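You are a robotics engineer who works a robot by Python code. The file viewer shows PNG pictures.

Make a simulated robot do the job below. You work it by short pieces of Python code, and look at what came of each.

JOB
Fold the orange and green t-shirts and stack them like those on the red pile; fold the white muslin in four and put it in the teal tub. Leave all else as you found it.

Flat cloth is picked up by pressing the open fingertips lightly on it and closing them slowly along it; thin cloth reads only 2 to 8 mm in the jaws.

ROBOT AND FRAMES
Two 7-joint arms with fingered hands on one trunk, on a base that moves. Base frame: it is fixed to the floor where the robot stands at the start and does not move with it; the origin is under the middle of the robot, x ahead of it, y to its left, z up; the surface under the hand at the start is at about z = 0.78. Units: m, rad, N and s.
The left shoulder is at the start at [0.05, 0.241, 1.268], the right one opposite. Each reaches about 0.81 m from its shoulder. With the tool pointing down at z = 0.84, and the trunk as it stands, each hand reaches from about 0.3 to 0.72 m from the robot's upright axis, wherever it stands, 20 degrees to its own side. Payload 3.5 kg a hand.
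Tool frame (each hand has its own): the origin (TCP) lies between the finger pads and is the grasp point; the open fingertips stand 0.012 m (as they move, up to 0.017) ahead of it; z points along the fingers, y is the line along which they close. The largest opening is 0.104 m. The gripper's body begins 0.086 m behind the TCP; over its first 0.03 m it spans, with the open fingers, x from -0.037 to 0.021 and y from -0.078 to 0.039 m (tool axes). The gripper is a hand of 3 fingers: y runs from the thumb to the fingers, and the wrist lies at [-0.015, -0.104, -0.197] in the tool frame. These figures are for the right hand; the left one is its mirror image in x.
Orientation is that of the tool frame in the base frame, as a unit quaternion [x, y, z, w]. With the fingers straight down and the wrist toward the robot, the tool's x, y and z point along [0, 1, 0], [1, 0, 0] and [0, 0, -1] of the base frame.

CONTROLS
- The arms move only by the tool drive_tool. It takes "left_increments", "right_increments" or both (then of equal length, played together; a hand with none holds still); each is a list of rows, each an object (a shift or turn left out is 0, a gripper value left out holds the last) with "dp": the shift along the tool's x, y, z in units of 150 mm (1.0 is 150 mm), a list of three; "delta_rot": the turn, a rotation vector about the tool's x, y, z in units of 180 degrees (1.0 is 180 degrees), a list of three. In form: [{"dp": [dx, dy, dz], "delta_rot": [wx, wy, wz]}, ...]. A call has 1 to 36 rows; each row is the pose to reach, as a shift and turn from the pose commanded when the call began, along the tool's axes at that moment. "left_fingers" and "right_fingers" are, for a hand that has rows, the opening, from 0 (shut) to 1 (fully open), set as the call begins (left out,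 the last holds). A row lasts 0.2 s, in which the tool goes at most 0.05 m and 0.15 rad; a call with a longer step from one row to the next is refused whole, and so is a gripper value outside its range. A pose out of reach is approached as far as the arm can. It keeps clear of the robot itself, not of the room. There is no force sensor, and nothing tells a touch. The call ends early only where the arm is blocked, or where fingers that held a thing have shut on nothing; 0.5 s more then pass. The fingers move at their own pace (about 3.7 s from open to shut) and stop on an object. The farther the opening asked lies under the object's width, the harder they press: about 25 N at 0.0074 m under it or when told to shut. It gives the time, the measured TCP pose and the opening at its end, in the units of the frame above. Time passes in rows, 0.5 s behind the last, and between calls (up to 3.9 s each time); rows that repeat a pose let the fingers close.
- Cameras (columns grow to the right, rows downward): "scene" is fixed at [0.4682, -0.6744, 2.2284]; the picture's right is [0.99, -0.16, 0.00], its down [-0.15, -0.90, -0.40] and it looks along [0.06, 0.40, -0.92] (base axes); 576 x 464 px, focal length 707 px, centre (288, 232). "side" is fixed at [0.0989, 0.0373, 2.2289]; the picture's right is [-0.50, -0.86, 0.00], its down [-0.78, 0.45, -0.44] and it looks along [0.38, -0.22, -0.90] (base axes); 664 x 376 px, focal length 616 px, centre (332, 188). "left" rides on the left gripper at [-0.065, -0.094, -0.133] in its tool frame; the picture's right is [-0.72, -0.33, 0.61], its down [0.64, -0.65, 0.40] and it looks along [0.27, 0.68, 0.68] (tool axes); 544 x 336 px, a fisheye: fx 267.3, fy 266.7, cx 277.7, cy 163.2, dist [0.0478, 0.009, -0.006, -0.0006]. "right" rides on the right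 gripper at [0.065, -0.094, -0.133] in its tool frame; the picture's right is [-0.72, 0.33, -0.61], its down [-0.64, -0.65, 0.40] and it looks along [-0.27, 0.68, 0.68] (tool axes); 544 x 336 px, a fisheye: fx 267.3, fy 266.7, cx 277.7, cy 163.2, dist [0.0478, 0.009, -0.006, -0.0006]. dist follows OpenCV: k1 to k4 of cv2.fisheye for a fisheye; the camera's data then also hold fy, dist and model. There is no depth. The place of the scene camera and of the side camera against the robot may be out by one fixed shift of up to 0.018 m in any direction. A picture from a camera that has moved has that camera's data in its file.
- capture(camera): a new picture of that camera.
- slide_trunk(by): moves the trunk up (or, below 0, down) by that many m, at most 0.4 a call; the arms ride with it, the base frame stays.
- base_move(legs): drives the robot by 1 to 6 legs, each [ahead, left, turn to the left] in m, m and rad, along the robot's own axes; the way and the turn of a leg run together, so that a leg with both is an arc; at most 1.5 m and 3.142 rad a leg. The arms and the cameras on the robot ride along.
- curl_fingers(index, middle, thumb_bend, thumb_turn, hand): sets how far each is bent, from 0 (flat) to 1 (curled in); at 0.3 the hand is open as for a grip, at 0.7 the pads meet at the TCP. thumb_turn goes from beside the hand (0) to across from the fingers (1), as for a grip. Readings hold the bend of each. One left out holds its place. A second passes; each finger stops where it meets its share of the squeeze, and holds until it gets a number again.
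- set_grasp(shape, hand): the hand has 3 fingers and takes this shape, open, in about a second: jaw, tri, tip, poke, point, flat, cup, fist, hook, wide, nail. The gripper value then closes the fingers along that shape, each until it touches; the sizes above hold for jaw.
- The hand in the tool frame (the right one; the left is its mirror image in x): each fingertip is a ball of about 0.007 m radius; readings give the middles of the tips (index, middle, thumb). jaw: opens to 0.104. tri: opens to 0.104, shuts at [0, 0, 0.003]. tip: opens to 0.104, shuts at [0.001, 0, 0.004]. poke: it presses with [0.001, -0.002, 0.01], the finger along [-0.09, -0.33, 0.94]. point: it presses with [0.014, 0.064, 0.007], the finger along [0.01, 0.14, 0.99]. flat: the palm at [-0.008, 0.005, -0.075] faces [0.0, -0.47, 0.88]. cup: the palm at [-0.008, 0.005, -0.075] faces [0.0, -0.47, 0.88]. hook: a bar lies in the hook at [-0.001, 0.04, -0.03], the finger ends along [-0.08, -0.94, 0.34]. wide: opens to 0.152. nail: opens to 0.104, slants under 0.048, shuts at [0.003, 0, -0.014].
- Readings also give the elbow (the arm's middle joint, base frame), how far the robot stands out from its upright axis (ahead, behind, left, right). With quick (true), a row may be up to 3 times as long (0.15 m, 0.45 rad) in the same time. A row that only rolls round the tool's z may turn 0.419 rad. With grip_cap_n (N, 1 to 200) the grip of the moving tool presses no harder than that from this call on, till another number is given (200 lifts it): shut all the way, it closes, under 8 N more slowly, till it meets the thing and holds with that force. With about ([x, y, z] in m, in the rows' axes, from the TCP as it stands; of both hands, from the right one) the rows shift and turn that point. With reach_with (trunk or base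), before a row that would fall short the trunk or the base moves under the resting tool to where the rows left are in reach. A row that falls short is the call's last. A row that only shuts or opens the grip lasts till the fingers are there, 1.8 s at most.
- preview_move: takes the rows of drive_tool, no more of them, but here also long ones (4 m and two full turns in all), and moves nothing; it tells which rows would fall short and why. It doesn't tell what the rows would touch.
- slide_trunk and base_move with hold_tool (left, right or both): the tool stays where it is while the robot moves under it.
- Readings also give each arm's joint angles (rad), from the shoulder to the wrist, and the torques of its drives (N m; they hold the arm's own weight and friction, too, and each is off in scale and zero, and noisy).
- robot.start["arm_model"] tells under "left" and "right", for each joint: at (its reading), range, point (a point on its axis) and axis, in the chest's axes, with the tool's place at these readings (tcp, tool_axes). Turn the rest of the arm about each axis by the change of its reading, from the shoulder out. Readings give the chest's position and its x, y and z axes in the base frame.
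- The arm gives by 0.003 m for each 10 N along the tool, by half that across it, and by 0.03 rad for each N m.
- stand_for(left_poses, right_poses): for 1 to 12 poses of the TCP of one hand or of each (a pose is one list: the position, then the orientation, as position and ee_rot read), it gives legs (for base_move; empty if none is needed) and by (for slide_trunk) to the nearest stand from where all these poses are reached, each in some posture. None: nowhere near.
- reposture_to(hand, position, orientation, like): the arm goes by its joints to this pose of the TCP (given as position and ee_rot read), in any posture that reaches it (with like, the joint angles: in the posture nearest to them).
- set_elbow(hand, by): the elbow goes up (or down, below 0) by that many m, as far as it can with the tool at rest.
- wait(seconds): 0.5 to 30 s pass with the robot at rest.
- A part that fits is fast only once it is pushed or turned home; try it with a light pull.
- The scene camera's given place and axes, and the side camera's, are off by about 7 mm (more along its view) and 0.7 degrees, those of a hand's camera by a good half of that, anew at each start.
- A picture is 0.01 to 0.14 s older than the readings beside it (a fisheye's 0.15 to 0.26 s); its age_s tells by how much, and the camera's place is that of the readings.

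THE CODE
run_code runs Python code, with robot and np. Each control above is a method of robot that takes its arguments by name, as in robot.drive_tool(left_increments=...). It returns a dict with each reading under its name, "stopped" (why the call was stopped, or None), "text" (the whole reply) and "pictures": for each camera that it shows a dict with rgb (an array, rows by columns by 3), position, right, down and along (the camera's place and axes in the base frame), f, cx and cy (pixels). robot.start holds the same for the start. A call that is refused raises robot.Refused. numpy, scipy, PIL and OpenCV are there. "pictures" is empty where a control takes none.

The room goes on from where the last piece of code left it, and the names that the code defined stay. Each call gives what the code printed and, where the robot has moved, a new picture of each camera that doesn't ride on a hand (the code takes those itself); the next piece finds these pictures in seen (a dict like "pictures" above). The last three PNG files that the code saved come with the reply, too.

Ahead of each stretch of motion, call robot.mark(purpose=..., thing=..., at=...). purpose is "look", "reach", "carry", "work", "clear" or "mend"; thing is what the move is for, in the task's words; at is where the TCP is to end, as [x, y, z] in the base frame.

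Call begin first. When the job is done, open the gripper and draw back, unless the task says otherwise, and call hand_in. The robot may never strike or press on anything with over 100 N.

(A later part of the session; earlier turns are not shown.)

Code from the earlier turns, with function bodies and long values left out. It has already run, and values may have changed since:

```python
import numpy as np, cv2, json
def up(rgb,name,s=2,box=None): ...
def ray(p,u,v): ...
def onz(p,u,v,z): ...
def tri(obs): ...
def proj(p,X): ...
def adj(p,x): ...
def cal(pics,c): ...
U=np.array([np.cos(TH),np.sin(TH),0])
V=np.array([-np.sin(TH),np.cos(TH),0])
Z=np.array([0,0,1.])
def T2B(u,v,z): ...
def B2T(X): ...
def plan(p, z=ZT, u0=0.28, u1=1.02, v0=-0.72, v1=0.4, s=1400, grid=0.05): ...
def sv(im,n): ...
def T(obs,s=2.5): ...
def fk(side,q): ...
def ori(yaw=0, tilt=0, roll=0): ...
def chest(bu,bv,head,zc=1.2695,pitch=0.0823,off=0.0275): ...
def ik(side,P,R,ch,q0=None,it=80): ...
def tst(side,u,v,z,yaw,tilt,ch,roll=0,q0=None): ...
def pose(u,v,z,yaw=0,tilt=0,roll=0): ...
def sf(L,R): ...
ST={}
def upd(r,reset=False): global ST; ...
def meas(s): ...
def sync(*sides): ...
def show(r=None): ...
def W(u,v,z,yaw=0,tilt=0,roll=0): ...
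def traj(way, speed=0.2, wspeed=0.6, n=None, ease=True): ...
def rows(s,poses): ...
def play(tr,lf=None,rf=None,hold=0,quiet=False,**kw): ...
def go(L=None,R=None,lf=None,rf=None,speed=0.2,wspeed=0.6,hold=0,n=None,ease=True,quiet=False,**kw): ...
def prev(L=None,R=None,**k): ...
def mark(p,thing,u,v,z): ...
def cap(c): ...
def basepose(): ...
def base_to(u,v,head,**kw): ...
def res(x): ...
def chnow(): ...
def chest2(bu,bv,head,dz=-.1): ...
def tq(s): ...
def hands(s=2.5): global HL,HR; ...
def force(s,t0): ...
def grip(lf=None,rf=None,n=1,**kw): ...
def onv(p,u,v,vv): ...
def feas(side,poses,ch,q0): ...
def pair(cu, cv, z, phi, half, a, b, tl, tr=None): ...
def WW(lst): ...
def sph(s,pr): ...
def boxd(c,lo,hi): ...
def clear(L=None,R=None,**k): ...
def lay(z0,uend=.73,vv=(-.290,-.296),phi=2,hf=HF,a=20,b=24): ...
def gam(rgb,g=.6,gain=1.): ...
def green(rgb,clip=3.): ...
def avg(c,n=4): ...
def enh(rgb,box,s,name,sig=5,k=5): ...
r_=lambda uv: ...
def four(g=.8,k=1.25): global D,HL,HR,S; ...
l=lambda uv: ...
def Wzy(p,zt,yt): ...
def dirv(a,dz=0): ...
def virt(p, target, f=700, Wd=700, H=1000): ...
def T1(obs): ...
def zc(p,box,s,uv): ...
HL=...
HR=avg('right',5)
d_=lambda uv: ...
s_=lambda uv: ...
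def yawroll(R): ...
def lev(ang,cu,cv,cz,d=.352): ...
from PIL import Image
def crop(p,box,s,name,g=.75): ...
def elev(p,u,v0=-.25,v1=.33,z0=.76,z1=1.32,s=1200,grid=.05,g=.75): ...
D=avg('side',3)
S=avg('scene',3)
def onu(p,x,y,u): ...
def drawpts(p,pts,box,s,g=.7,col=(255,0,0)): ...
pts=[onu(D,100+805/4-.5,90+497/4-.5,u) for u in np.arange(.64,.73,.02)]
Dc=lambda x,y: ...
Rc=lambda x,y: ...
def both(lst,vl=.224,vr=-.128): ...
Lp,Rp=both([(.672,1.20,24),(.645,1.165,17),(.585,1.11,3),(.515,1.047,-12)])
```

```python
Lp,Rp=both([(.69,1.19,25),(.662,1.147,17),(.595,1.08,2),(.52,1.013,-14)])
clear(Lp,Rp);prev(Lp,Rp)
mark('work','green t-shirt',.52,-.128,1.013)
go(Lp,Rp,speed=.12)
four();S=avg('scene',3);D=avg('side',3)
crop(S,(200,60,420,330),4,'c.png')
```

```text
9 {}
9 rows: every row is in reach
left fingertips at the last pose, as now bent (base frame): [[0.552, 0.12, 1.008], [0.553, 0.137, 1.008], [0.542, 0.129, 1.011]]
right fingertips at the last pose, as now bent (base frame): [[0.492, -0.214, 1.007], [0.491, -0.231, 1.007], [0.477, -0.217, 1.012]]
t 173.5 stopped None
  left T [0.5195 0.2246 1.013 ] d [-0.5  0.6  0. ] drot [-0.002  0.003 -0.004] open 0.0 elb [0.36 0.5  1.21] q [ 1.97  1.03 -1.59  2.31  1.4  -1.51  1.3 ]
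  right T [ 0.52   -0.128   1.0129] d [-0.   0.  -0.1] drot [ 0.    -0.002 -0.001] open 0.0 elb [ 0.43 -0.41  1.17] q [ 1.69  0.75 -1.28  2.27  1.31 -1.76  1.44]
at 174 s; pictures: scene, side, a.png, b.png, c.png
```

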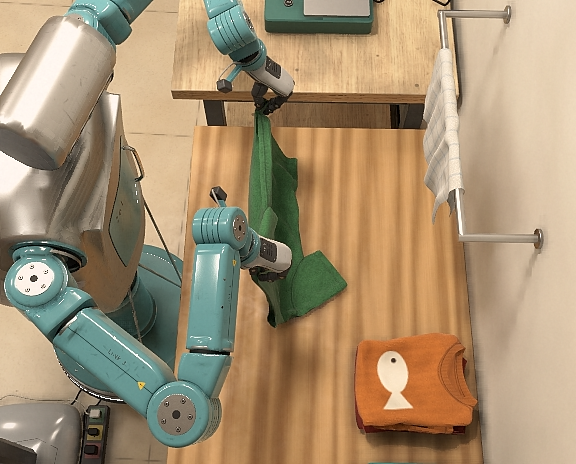

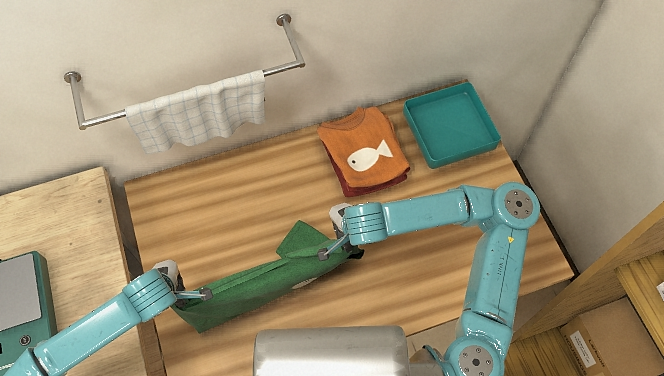

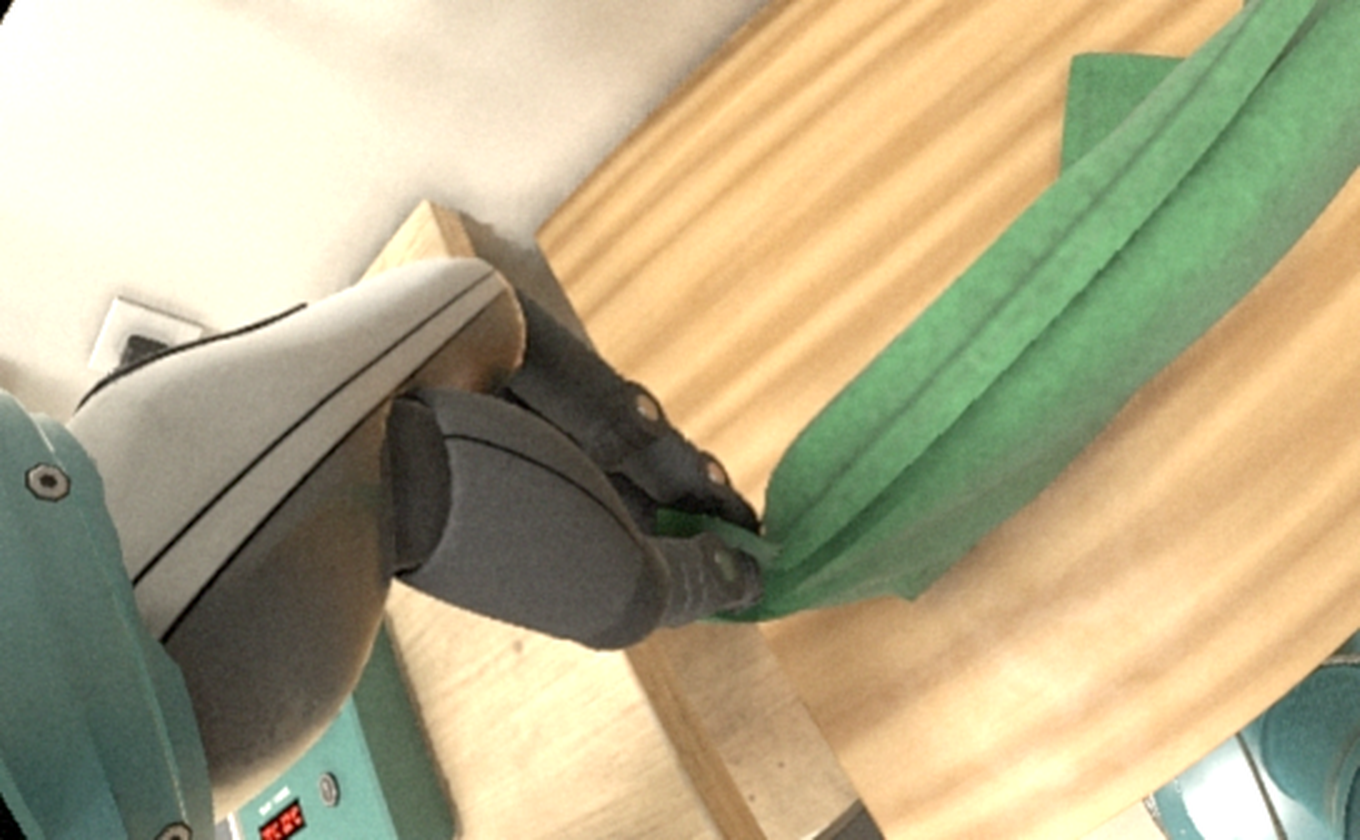

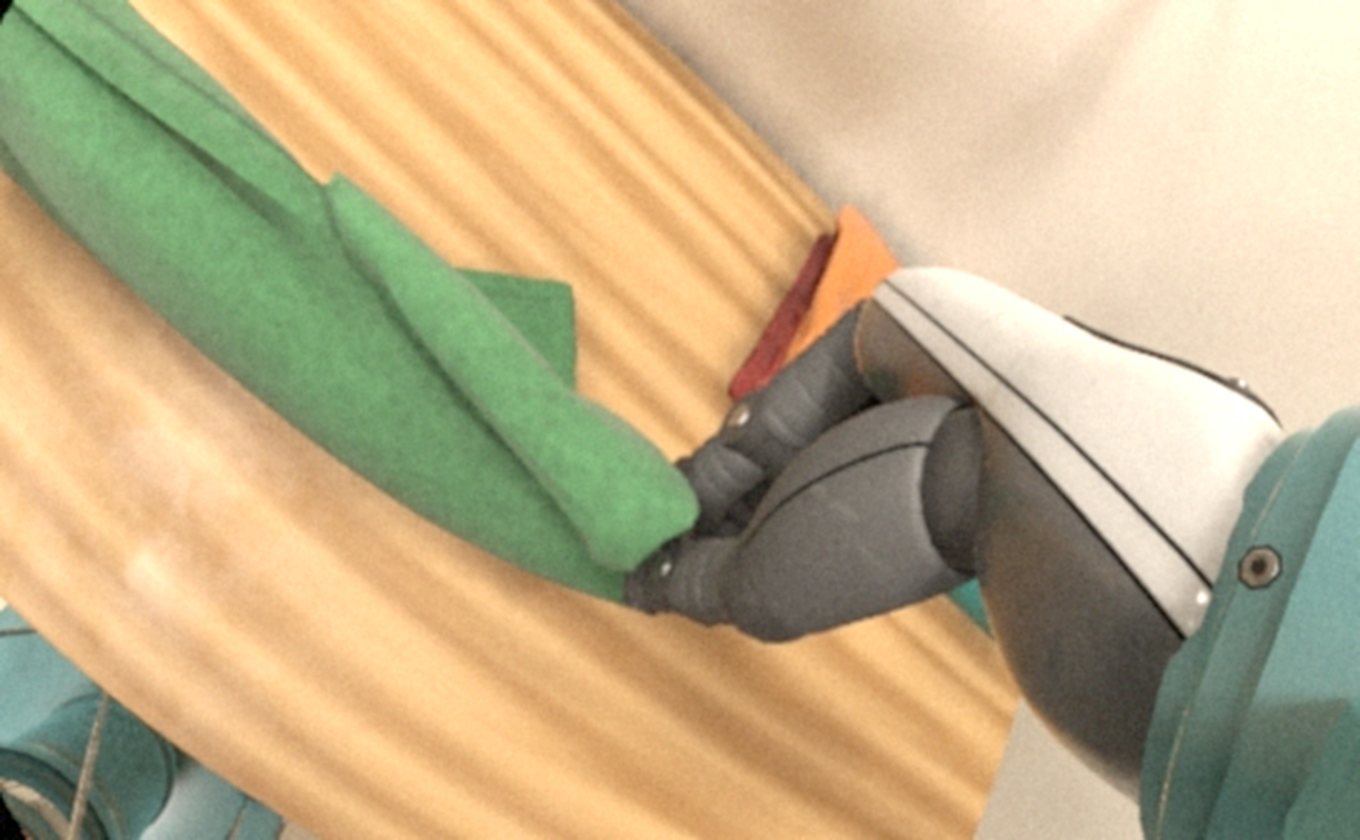

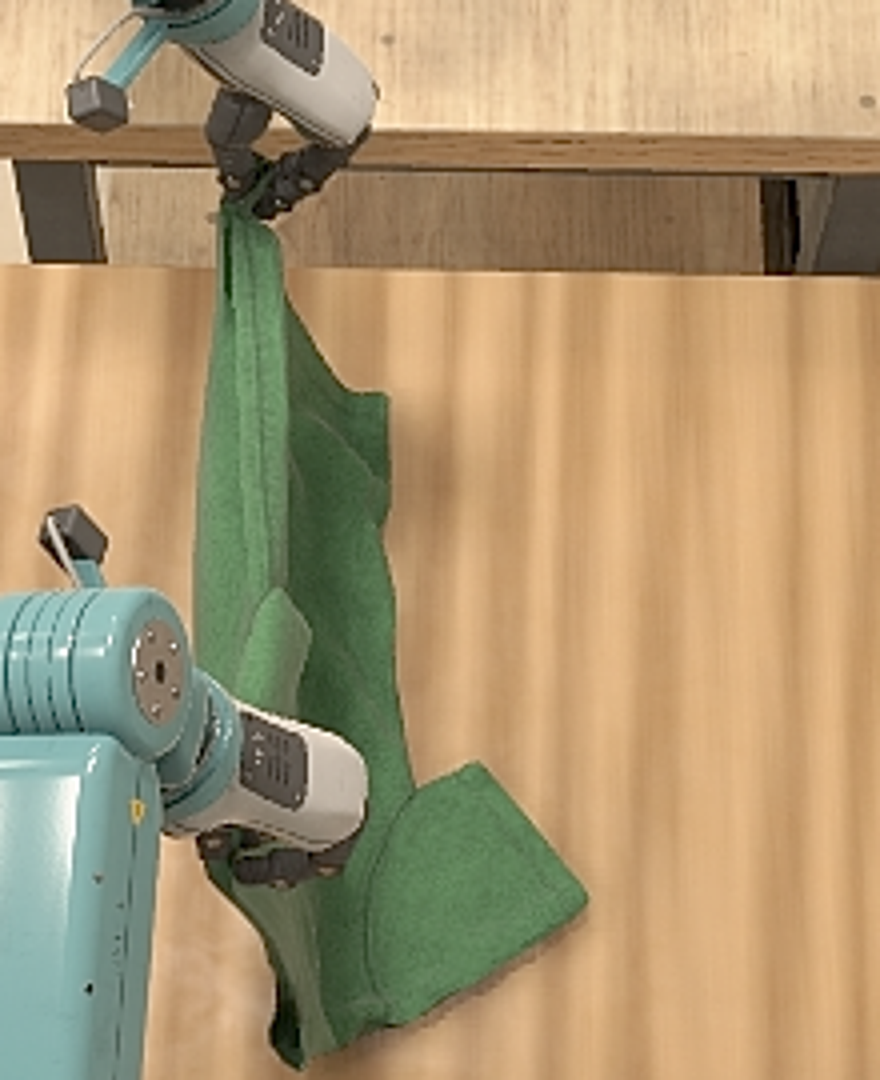

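```python
sv(plan(S,.787,.42,.82,-.26,.32,2000),'a.png');sv(plan(D,.787,.42,.82,-.26,.32,2000),'b.png')
```

```text
at 174 s; pictures: a.png, b.png
```

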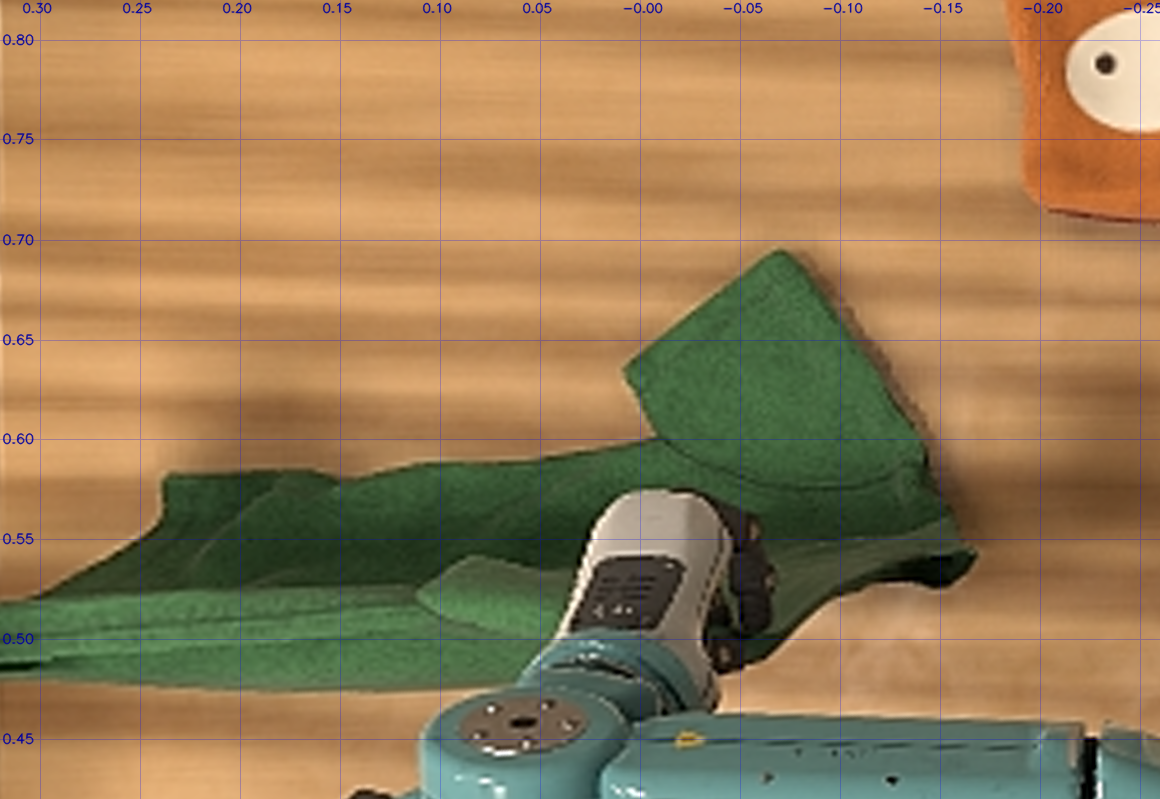

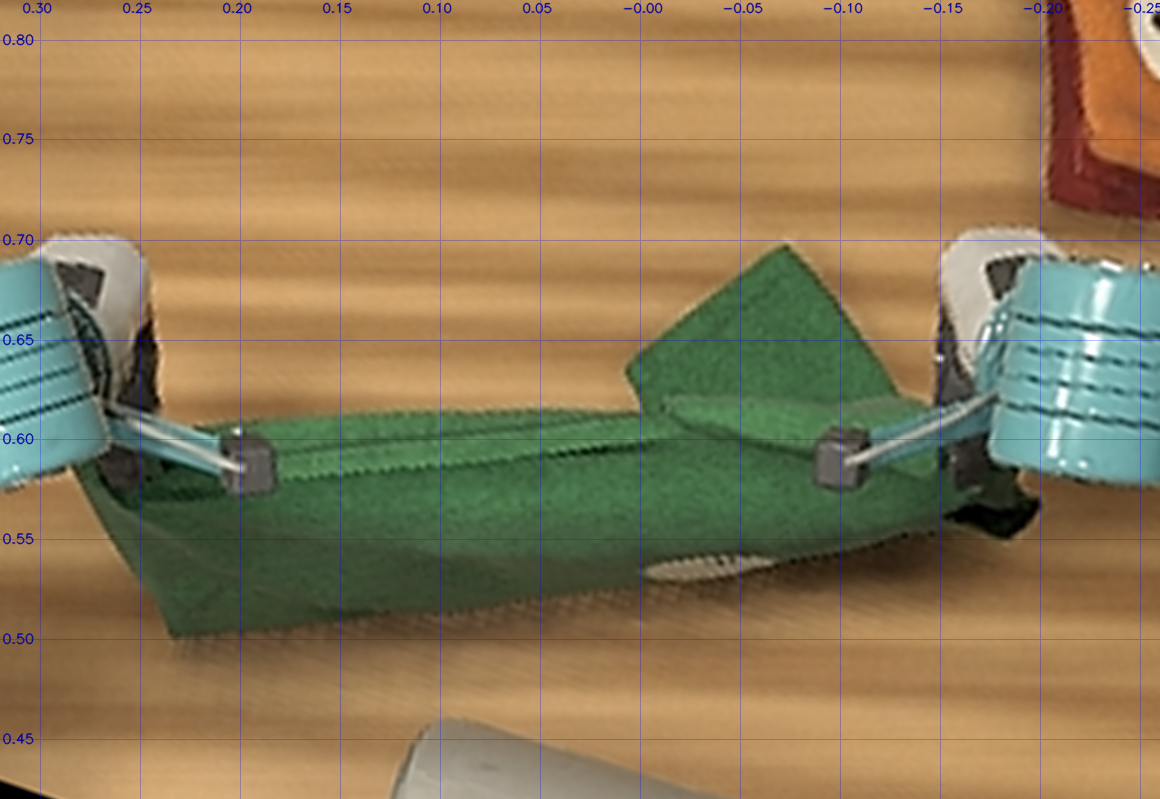

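```python
Lp,Rp=both([(.60,.95,0),(.68,.872,12),(.738,.816,19),(.755,.802,20)])
clear(Lp,Rp);prev(Lp,Rp)
mark('work','green t-shirt',.755,-.128,.802)
go(Lp,Rp,speed=[.12,.12,.11,.07])
four();S=avg('scene',3);D=avg('side',3)
sv(np.vstack([plan(S,.792,.46,.84,-.26,.32,1600),plan(D,.792,.46,.84,-.26,.32,1600)]),'c.png')
```

```text
9 {}
9 rows: every row is in reach
left fingertips at the last pose, as now bent (base frame): [[0.785, 0.077, 0.799], [0.787, 0.094, 0.798], [0.776, 0.086, 0.795]]
right fingertips at the last pose, as now bent (base frame): [[0.726, -0.256, 0.799], [0.724, -0.273, 0.8], [0.711, -0.26, 0.795]]
t 177.6 stopped None
  left T [0.7541 0.2241 0.802 ] d [-0.9  0.1  0. ] drot [0.003 0.001 0.001] open 0.0 elb [0.42 0.43 1.07] q [ 1.37  0.69 -1.76  1.54  0.13 -0.83  1.63]
  right T [ 0.755  -0.1269  0.8024] d [-0.   1.1  0.4] drot [ 0.001  0.    -0.001] open 0.0 elb [ 0.43 -0.35  1.04] q [ 1.26  0.53 -1.61  1.5   0.11 -0.97  1.54]
at 178 s; pictures: scene, side, a.png, b.png, c.png
```

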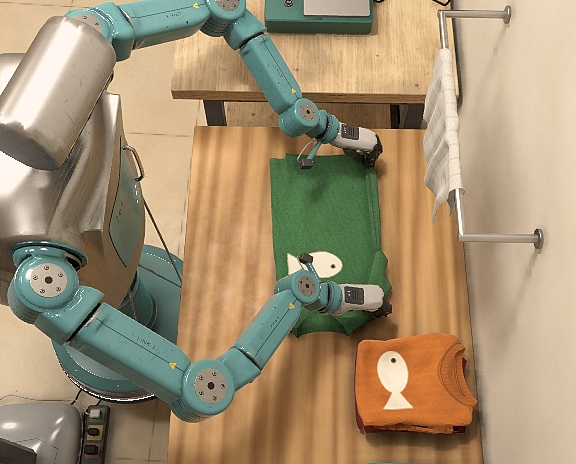

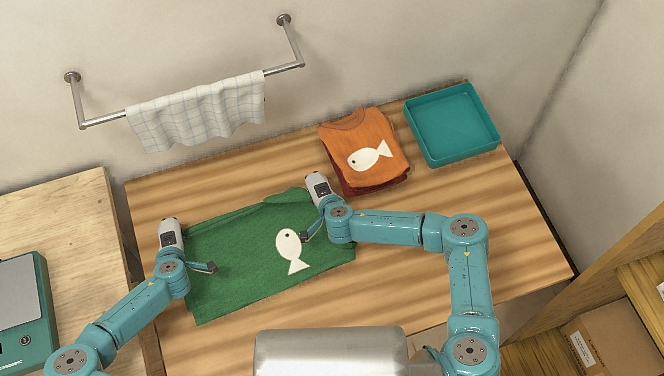

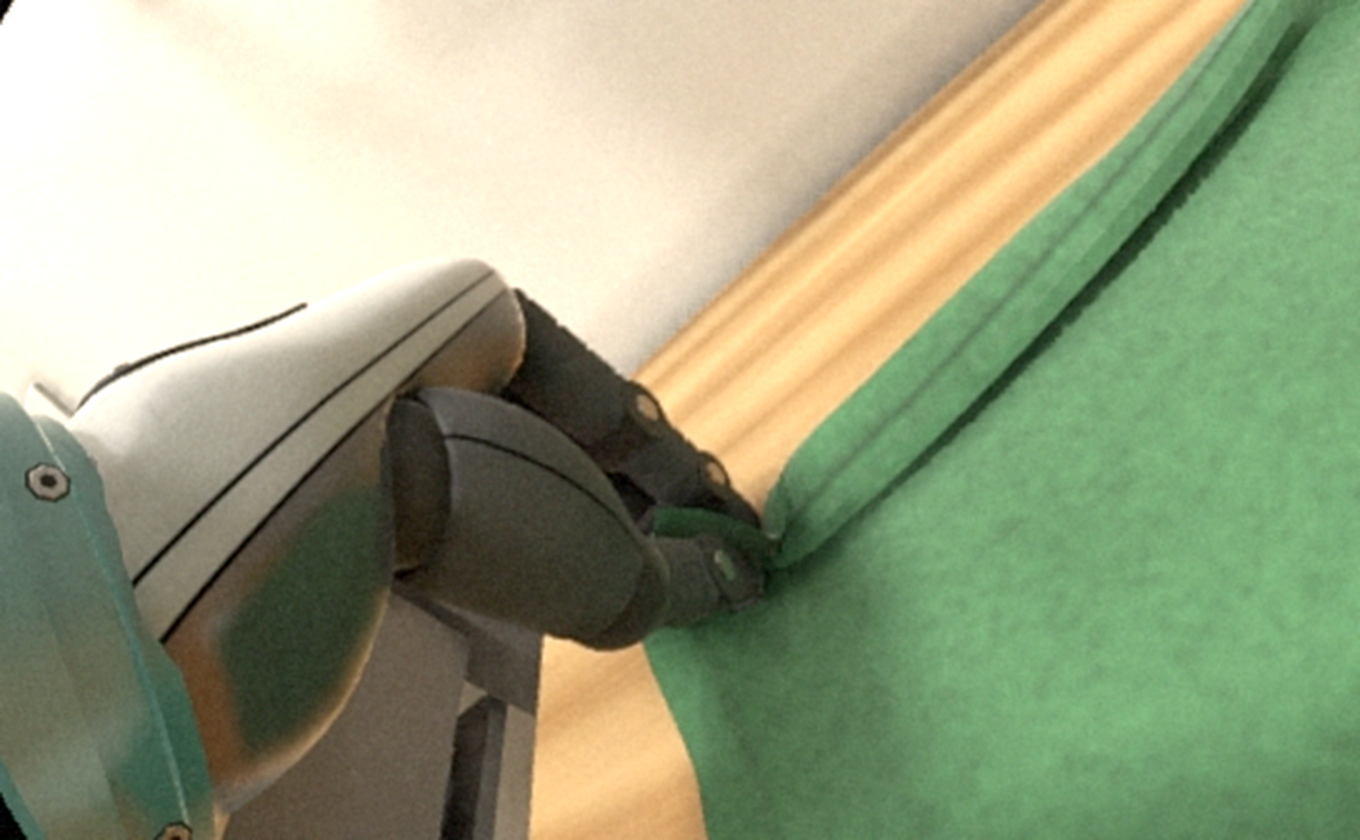

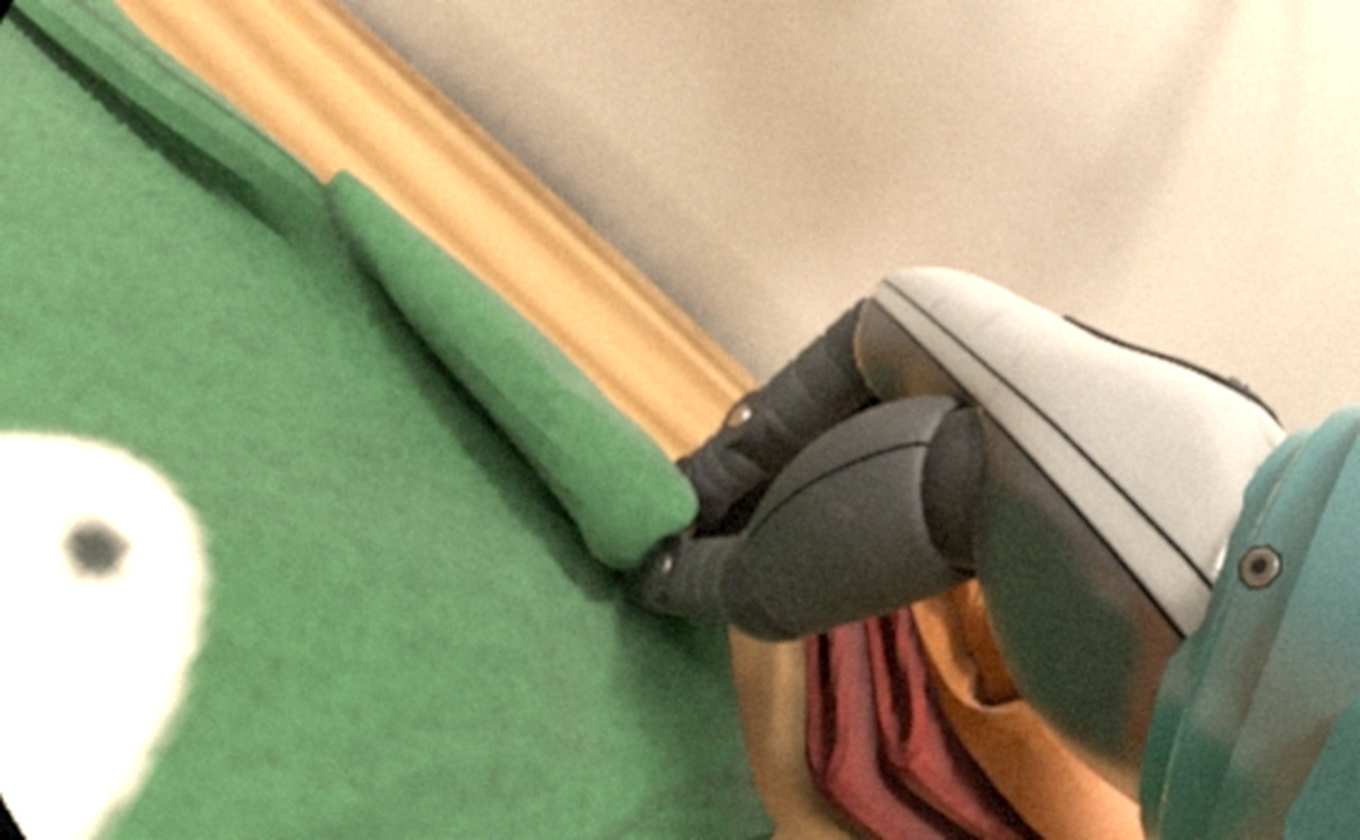

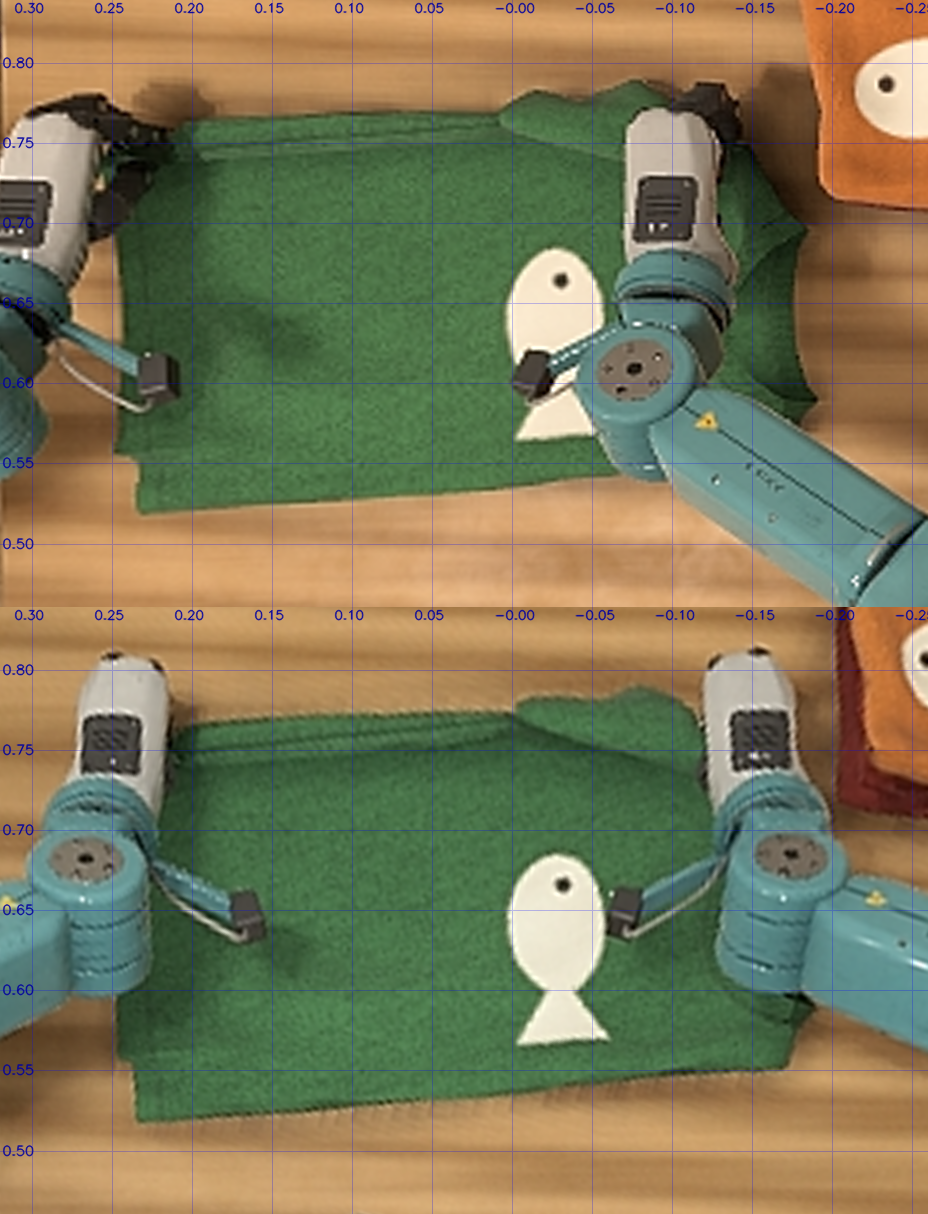

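```python
ch=chnow()
for tl in(-15,-25,-35):
    tst('left',.70,.222,.803,4,tl,ch,q0=ST['left_joint angles']);tst('right',.725,-.125,.803,4,tl,ch,q0=ST['right_joint angles'])
mark('clear','green t-shirt',.758,-.128,.81)
go([W(.757,.224,.804,0,20),W(.759,.225,.808,0,19)],[W(.757,-.128,.804,0,20),W(.759,-.129,.808,0,19)],lf=.4,rf=.4,n=5,ease=False,quiet=True)
mark('reach','green t-shirt',.716,-.125,.84)
go([W(.755,.226,.84,2,13),W(.70,.222,.845,4,2)],[W(.757,-.13,.84,2,13),W(.722,-.126,.845,4,2)],speed=.1)
four();S=avg('scene',3);D=avg('side',3)
sv(np.vstack([plan(S,.792,.46,.84,-.26,.32,1600),plan(D,.792,.46,.84,-.26,.32,1600)]),'c.png')
```

```text
left (0.7, 0.222, 0.803, 4, -15) err 0.0000 [ 1.54  0.6  -1.77  1.37  1.13 -1.02  1.02] elb [0.45 0.4  1.11] wr [0.65 0.23 1.02]
right (0.725, -0.125, 0.803, 4, -15) err 0.0000 [ 1.45  0.39 -1.59  1.16  1.1  -1.07  0.82] elb [ 0.47 -0.32  1.09] wr [ 0.68 -0.14  1.02]
left (0.7, 0.222, 0.803, 4, -25) err 0.0000 [ 1.56  0.49 -1.78  1.13  1.4  -1.1   0.78] elb [0.46 0.37 1.11] wr [0.69 0.24 1.03]
right (0.725, -0.125, 0.803, 4, -25) err 0.0000 [ 1.47  0.25 -1.58  0.84  1.32 -1.17  0.58] elb [ 0.48 -0.27  1.09] wr [ 0.71 -0.14  1.03]
left (0.7, 0.222, 0.803, 4, -35) err 0.0000 [ 1.54  0.33 -1.76  0.77  1.61 -1.24  0.52] elb [0.47 0.33 1.11] wr [0.73 0.24 1.02]
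right (0.725, -0.125, 0.803, 4, -35) err 0.0079 [ 1.43  0.04 -1.33  0.41  1.23 -1.35  0.3 ] elb [ 0.48 -0.21  1.09] wr [ 0.74 -0.14  1.03]
t 181.0 stopped None
  left T [0.6997 0.2219 0.8448] d [-0.3 -0.1 -0.2] drot [-0.002 -0.001 -0.003] open 0.0425 elb [0.43 0.44 1.13] q [ 1.61  0.74 -1.83  1.72  0.71 -1.02  1.4 ]
  right T [ 0.7224 -0.1258  0.8454] d [0.4 0.2 0.4] drot [-0.002  0.002 -0.   ] open 0.04 elb [ 0.45 -0.37  1.1 ] q [ 1.46  0.58 -1.61  1.58  0.71 -1.05  1.18]
at 181 s; pictures: scene, side, a.png, b.png, c.png
```

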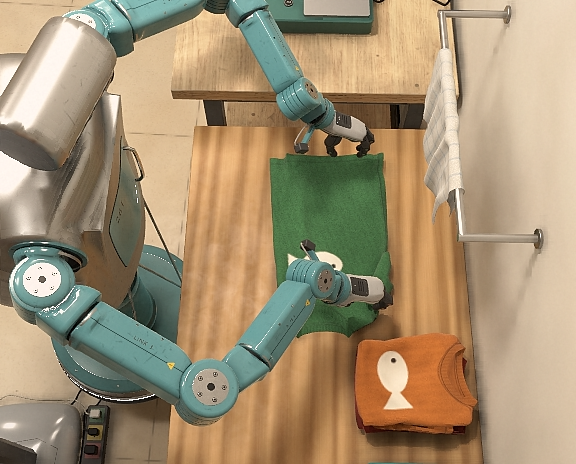

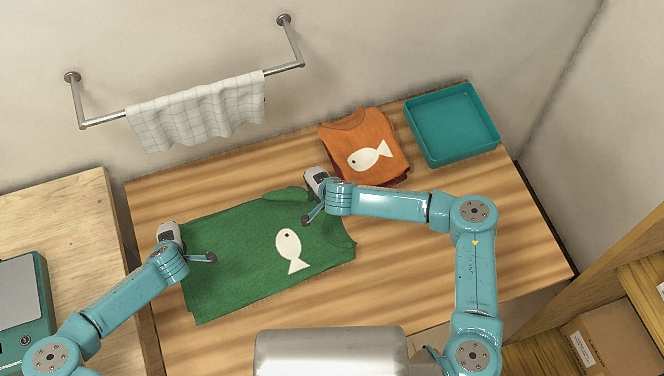

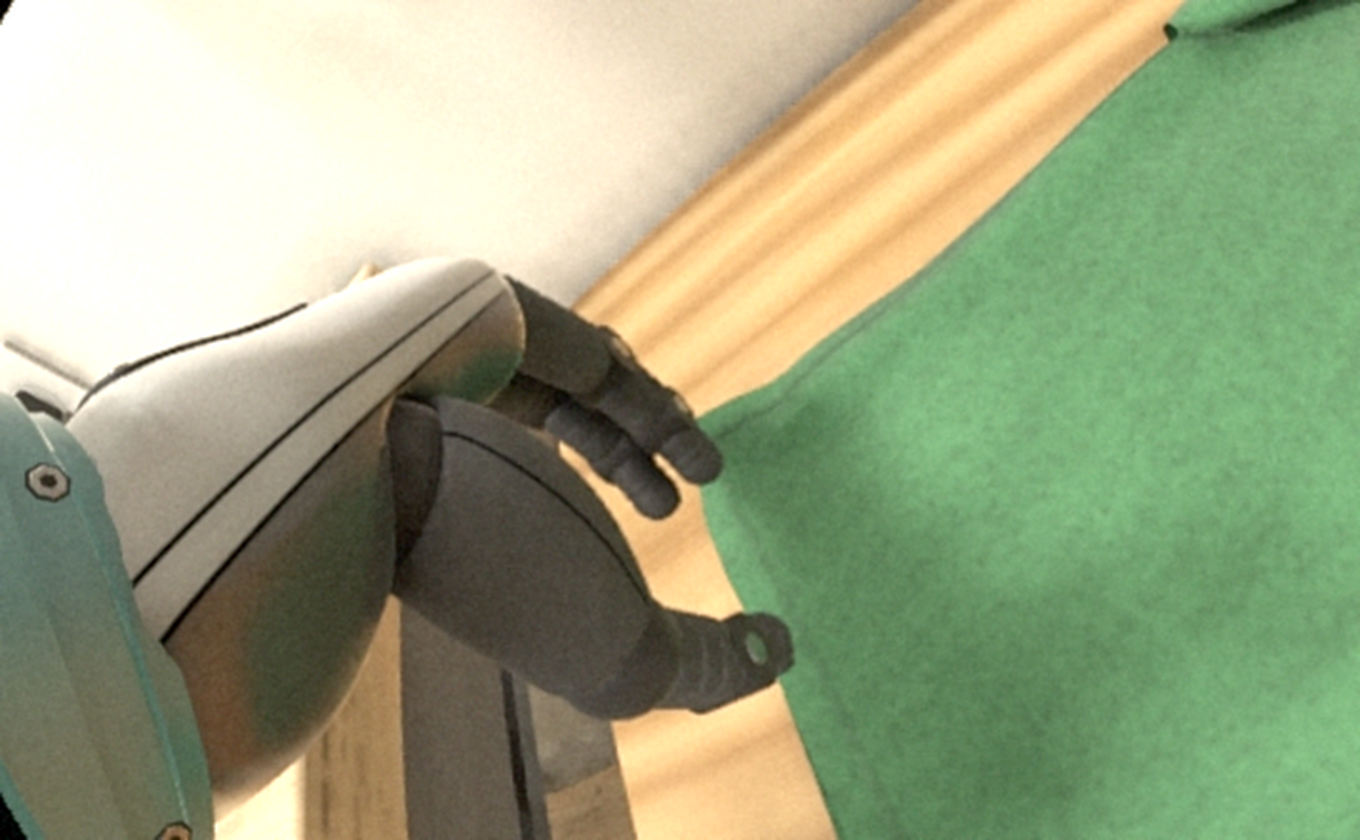

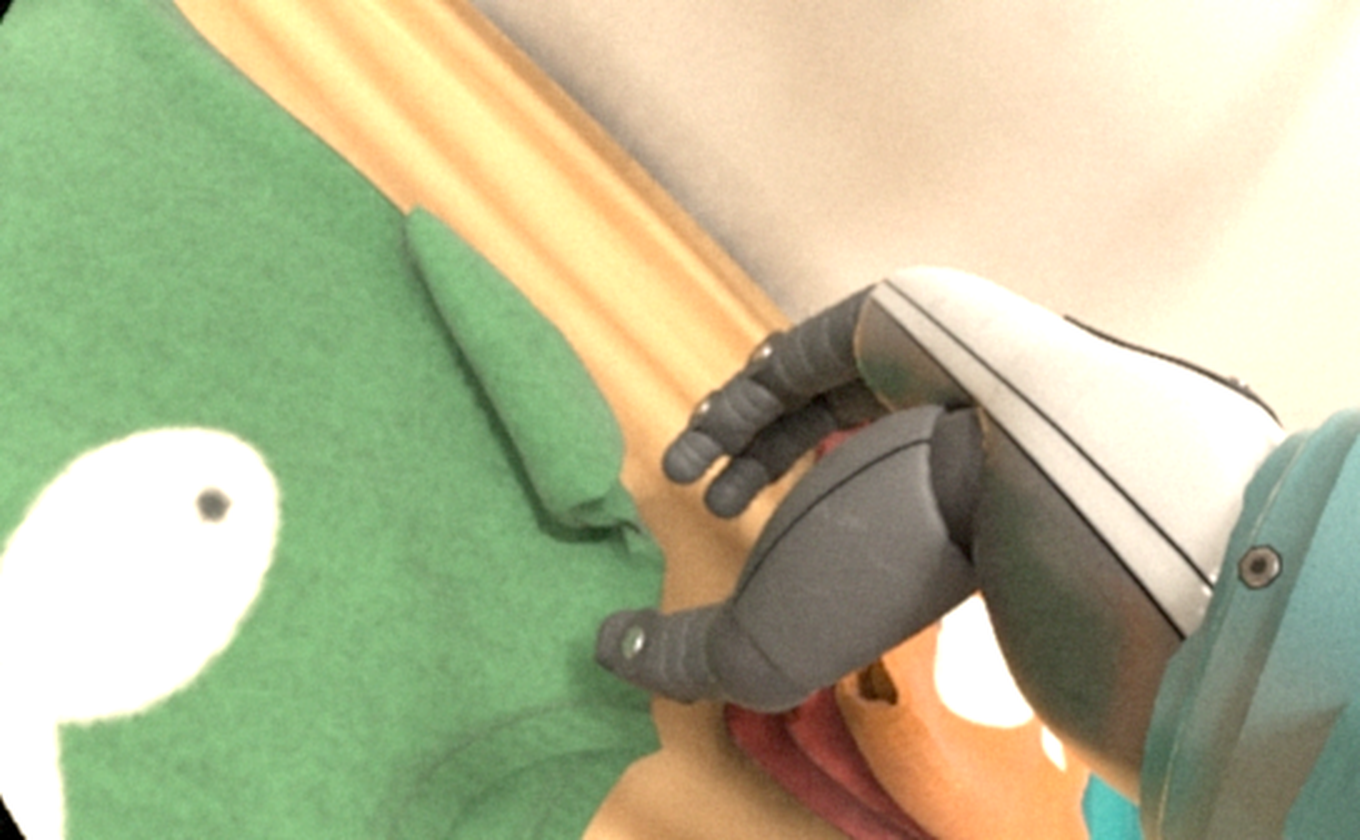

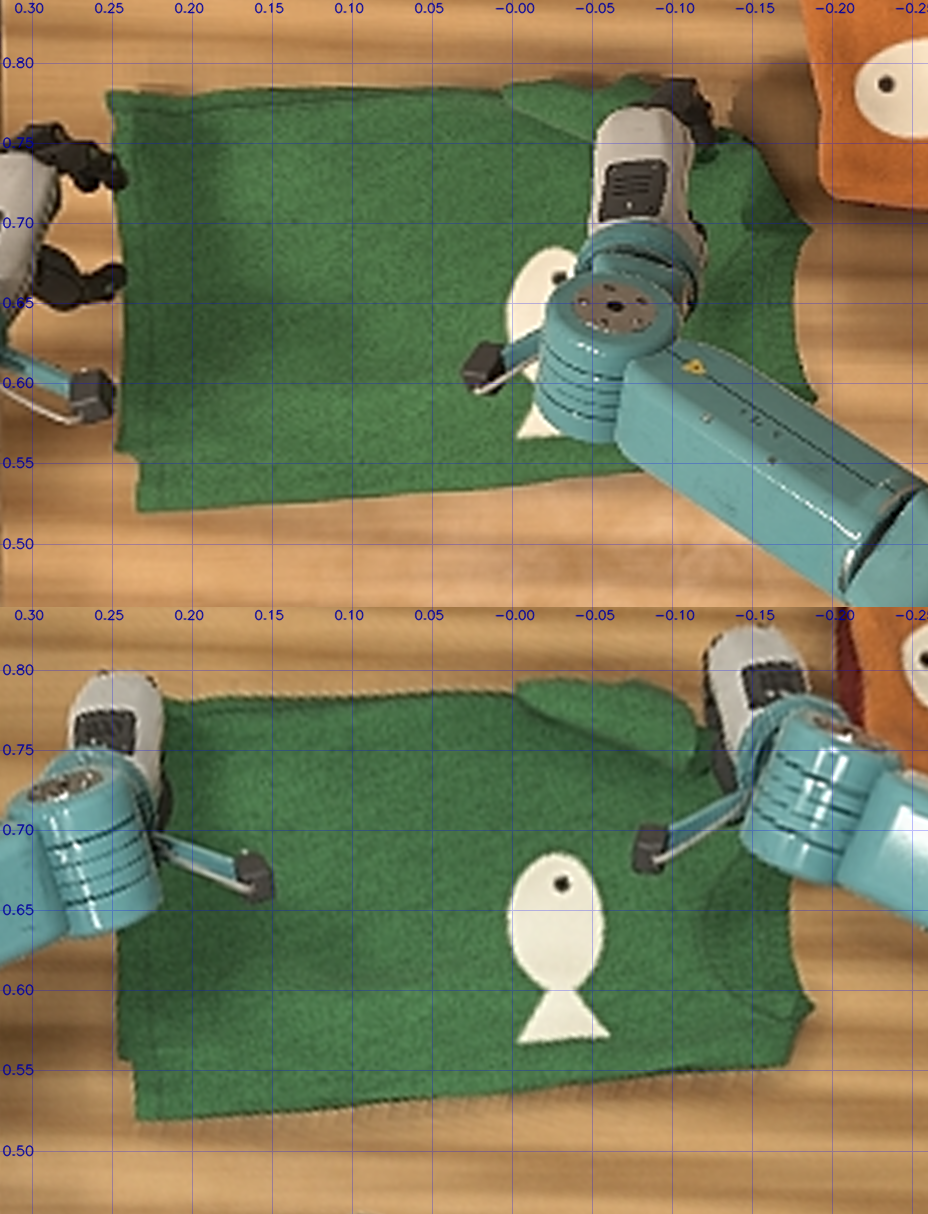

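```python
HR=avg('right',4);HR['rgb']=gam(HR['rgb'],.8,1.15)
sv(plan(HR,.79,.62,.84,-.22,.04,4000,.02),'a.png');crop(HR,(130,50,330,330),4,'b.png',1)
S=avg('scene',4);crop(S,(340,230,420,340),9,'c.png')
```

```text
at 181 s; pictures: a.png, b.png, c.png
```

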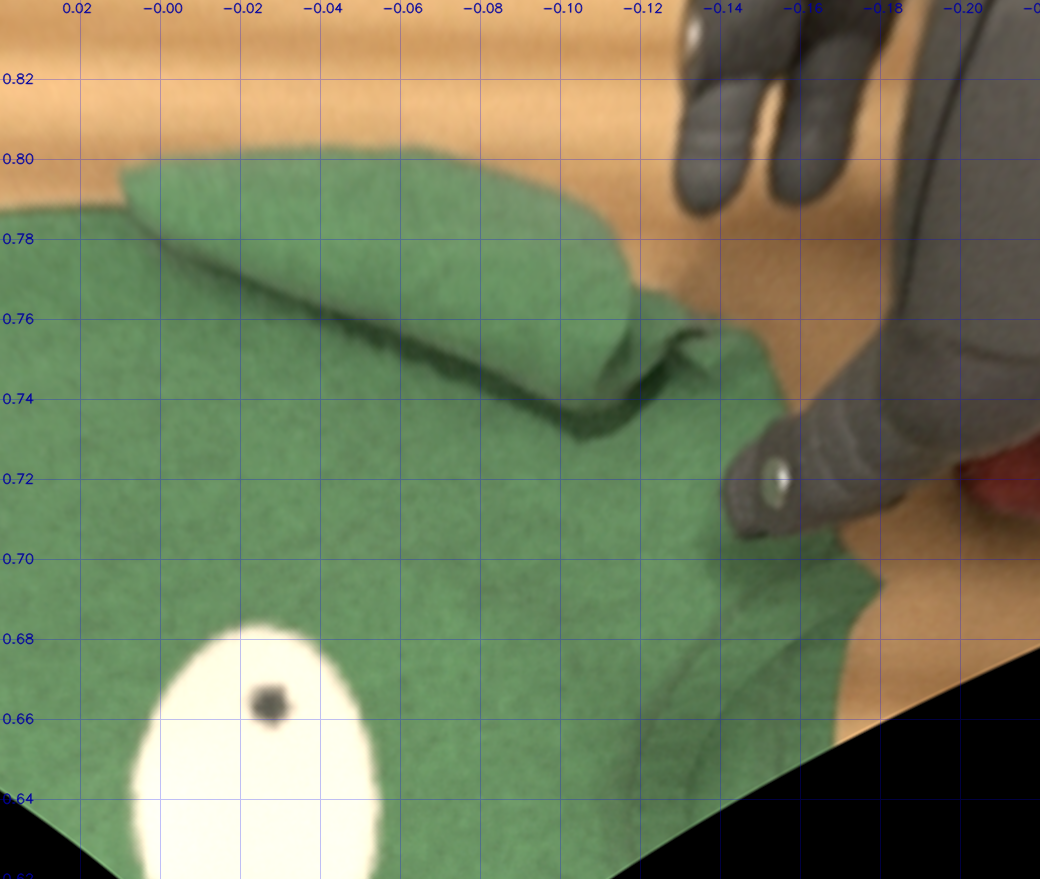

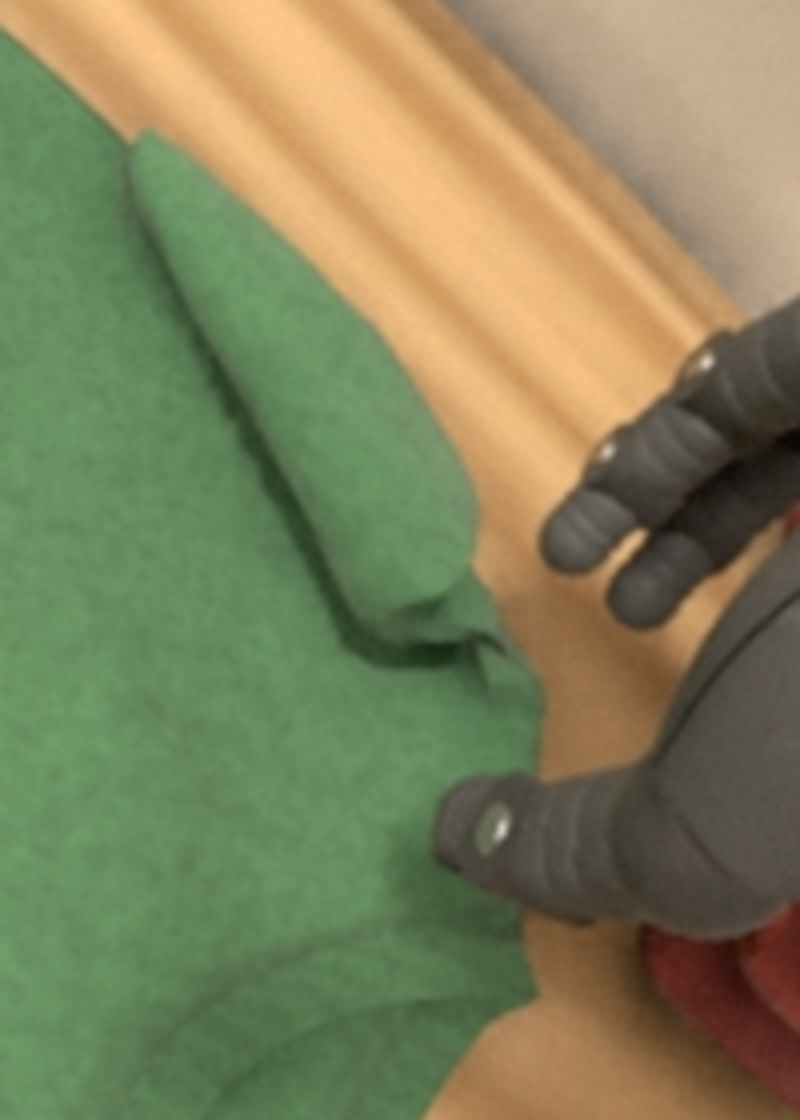

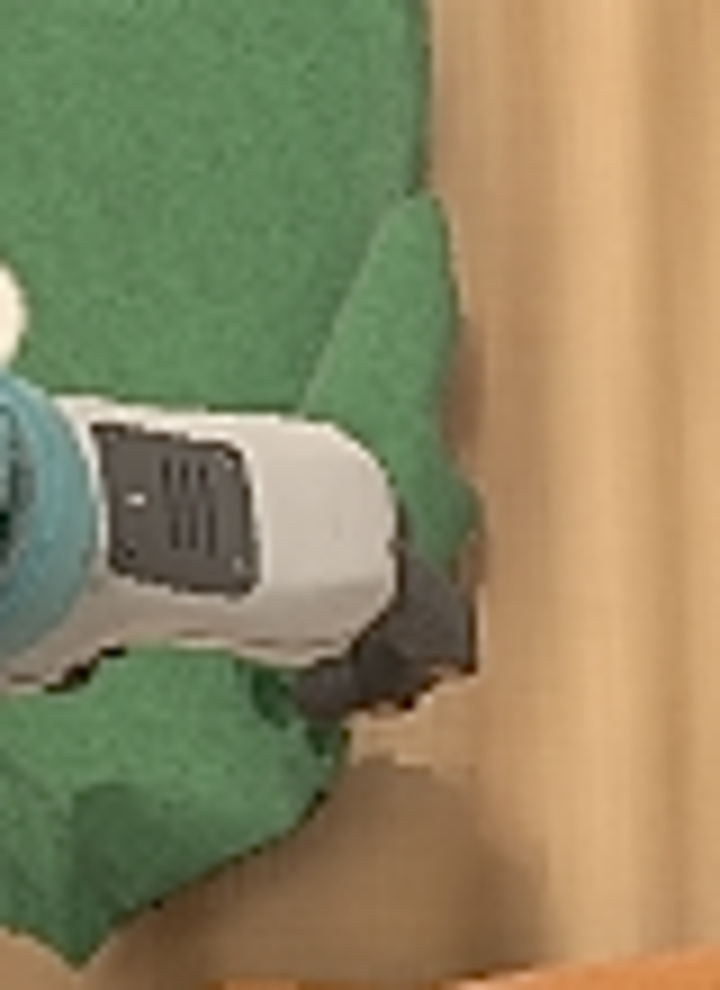

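```python
mark('reach','green t-shirt',.714,-.137,.7915)
go([W(.693,.220,.81,2,0),W(.692,.220,.7915,2,0)],[W(.714,-.137,.812,2,0),W(.713,-.137,.7915,2,0)],lf=.4,rf=.38,speed=[.09,.04])
grip(0,0,grip_cap_n=14)
print(ST['left_fingertips'],ST['right_fingertips'])
four();S=avg('scene',3);D=avg('side',3)
sv(np.vstack([plan(S,.792,.46,.84,-.26,.32,1600),plan(D,.792,.46,.84,-.26,.32,1600)]),'c.png')
```

```text
t 182.7 stopped None
  left T [0.6919 0.2204 0.7933] d [-0.1  0.4  1.8] drot [ 0.     0.003 -0.001] open 0.0425 elb [0.43 0.43 1.1 ] q [ 1.5   0.71 -1.84  1.64  0.66 -0.94  1.39]
  right T [ 0.7135 -0.1367  0.7937] d [0.5 0.3 2.2] drot [-0.003  0.     0.002] open 0.0392 elb [ 0.44 -0.36  1.07] q [ 1.36  0.56 -1.62  1.5   0.65 -1.    1.21]
t 185.4 stopped None
  left T [0.6915 0.22   0.7943] d [-0.5  0.   2.8] drot [-0.002 -0.001 -0.001] open 0.0 elb [0.43 0.43 1.1 ] q [ 1.5   0.71 -1.84  1.64  0.66 -0.94  1.39]
  right T [ 0.7133 -0.136   0.7943] d [0.3 1.  2.8] drot [-0.003  0.     0.002] open 0.0 elb [ 0.44 -0.36  1.07] q [ 1.37  0.56 -1.62  1.5   0.65 -1.    1.21]
[[-0.0084, 0.0027, 0.0032], [0.0102, 0.0023, 0.004], [0.0003, -0.0096, 0.0044]] [[0.0014, 0.0032, 0.0037], [-0.0112, 0.0034, 0.0041], [-0.0016, -0.0112, 0.0035]]
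at 186 s; pictures: scene, side, a.png, b.png, c.png
```

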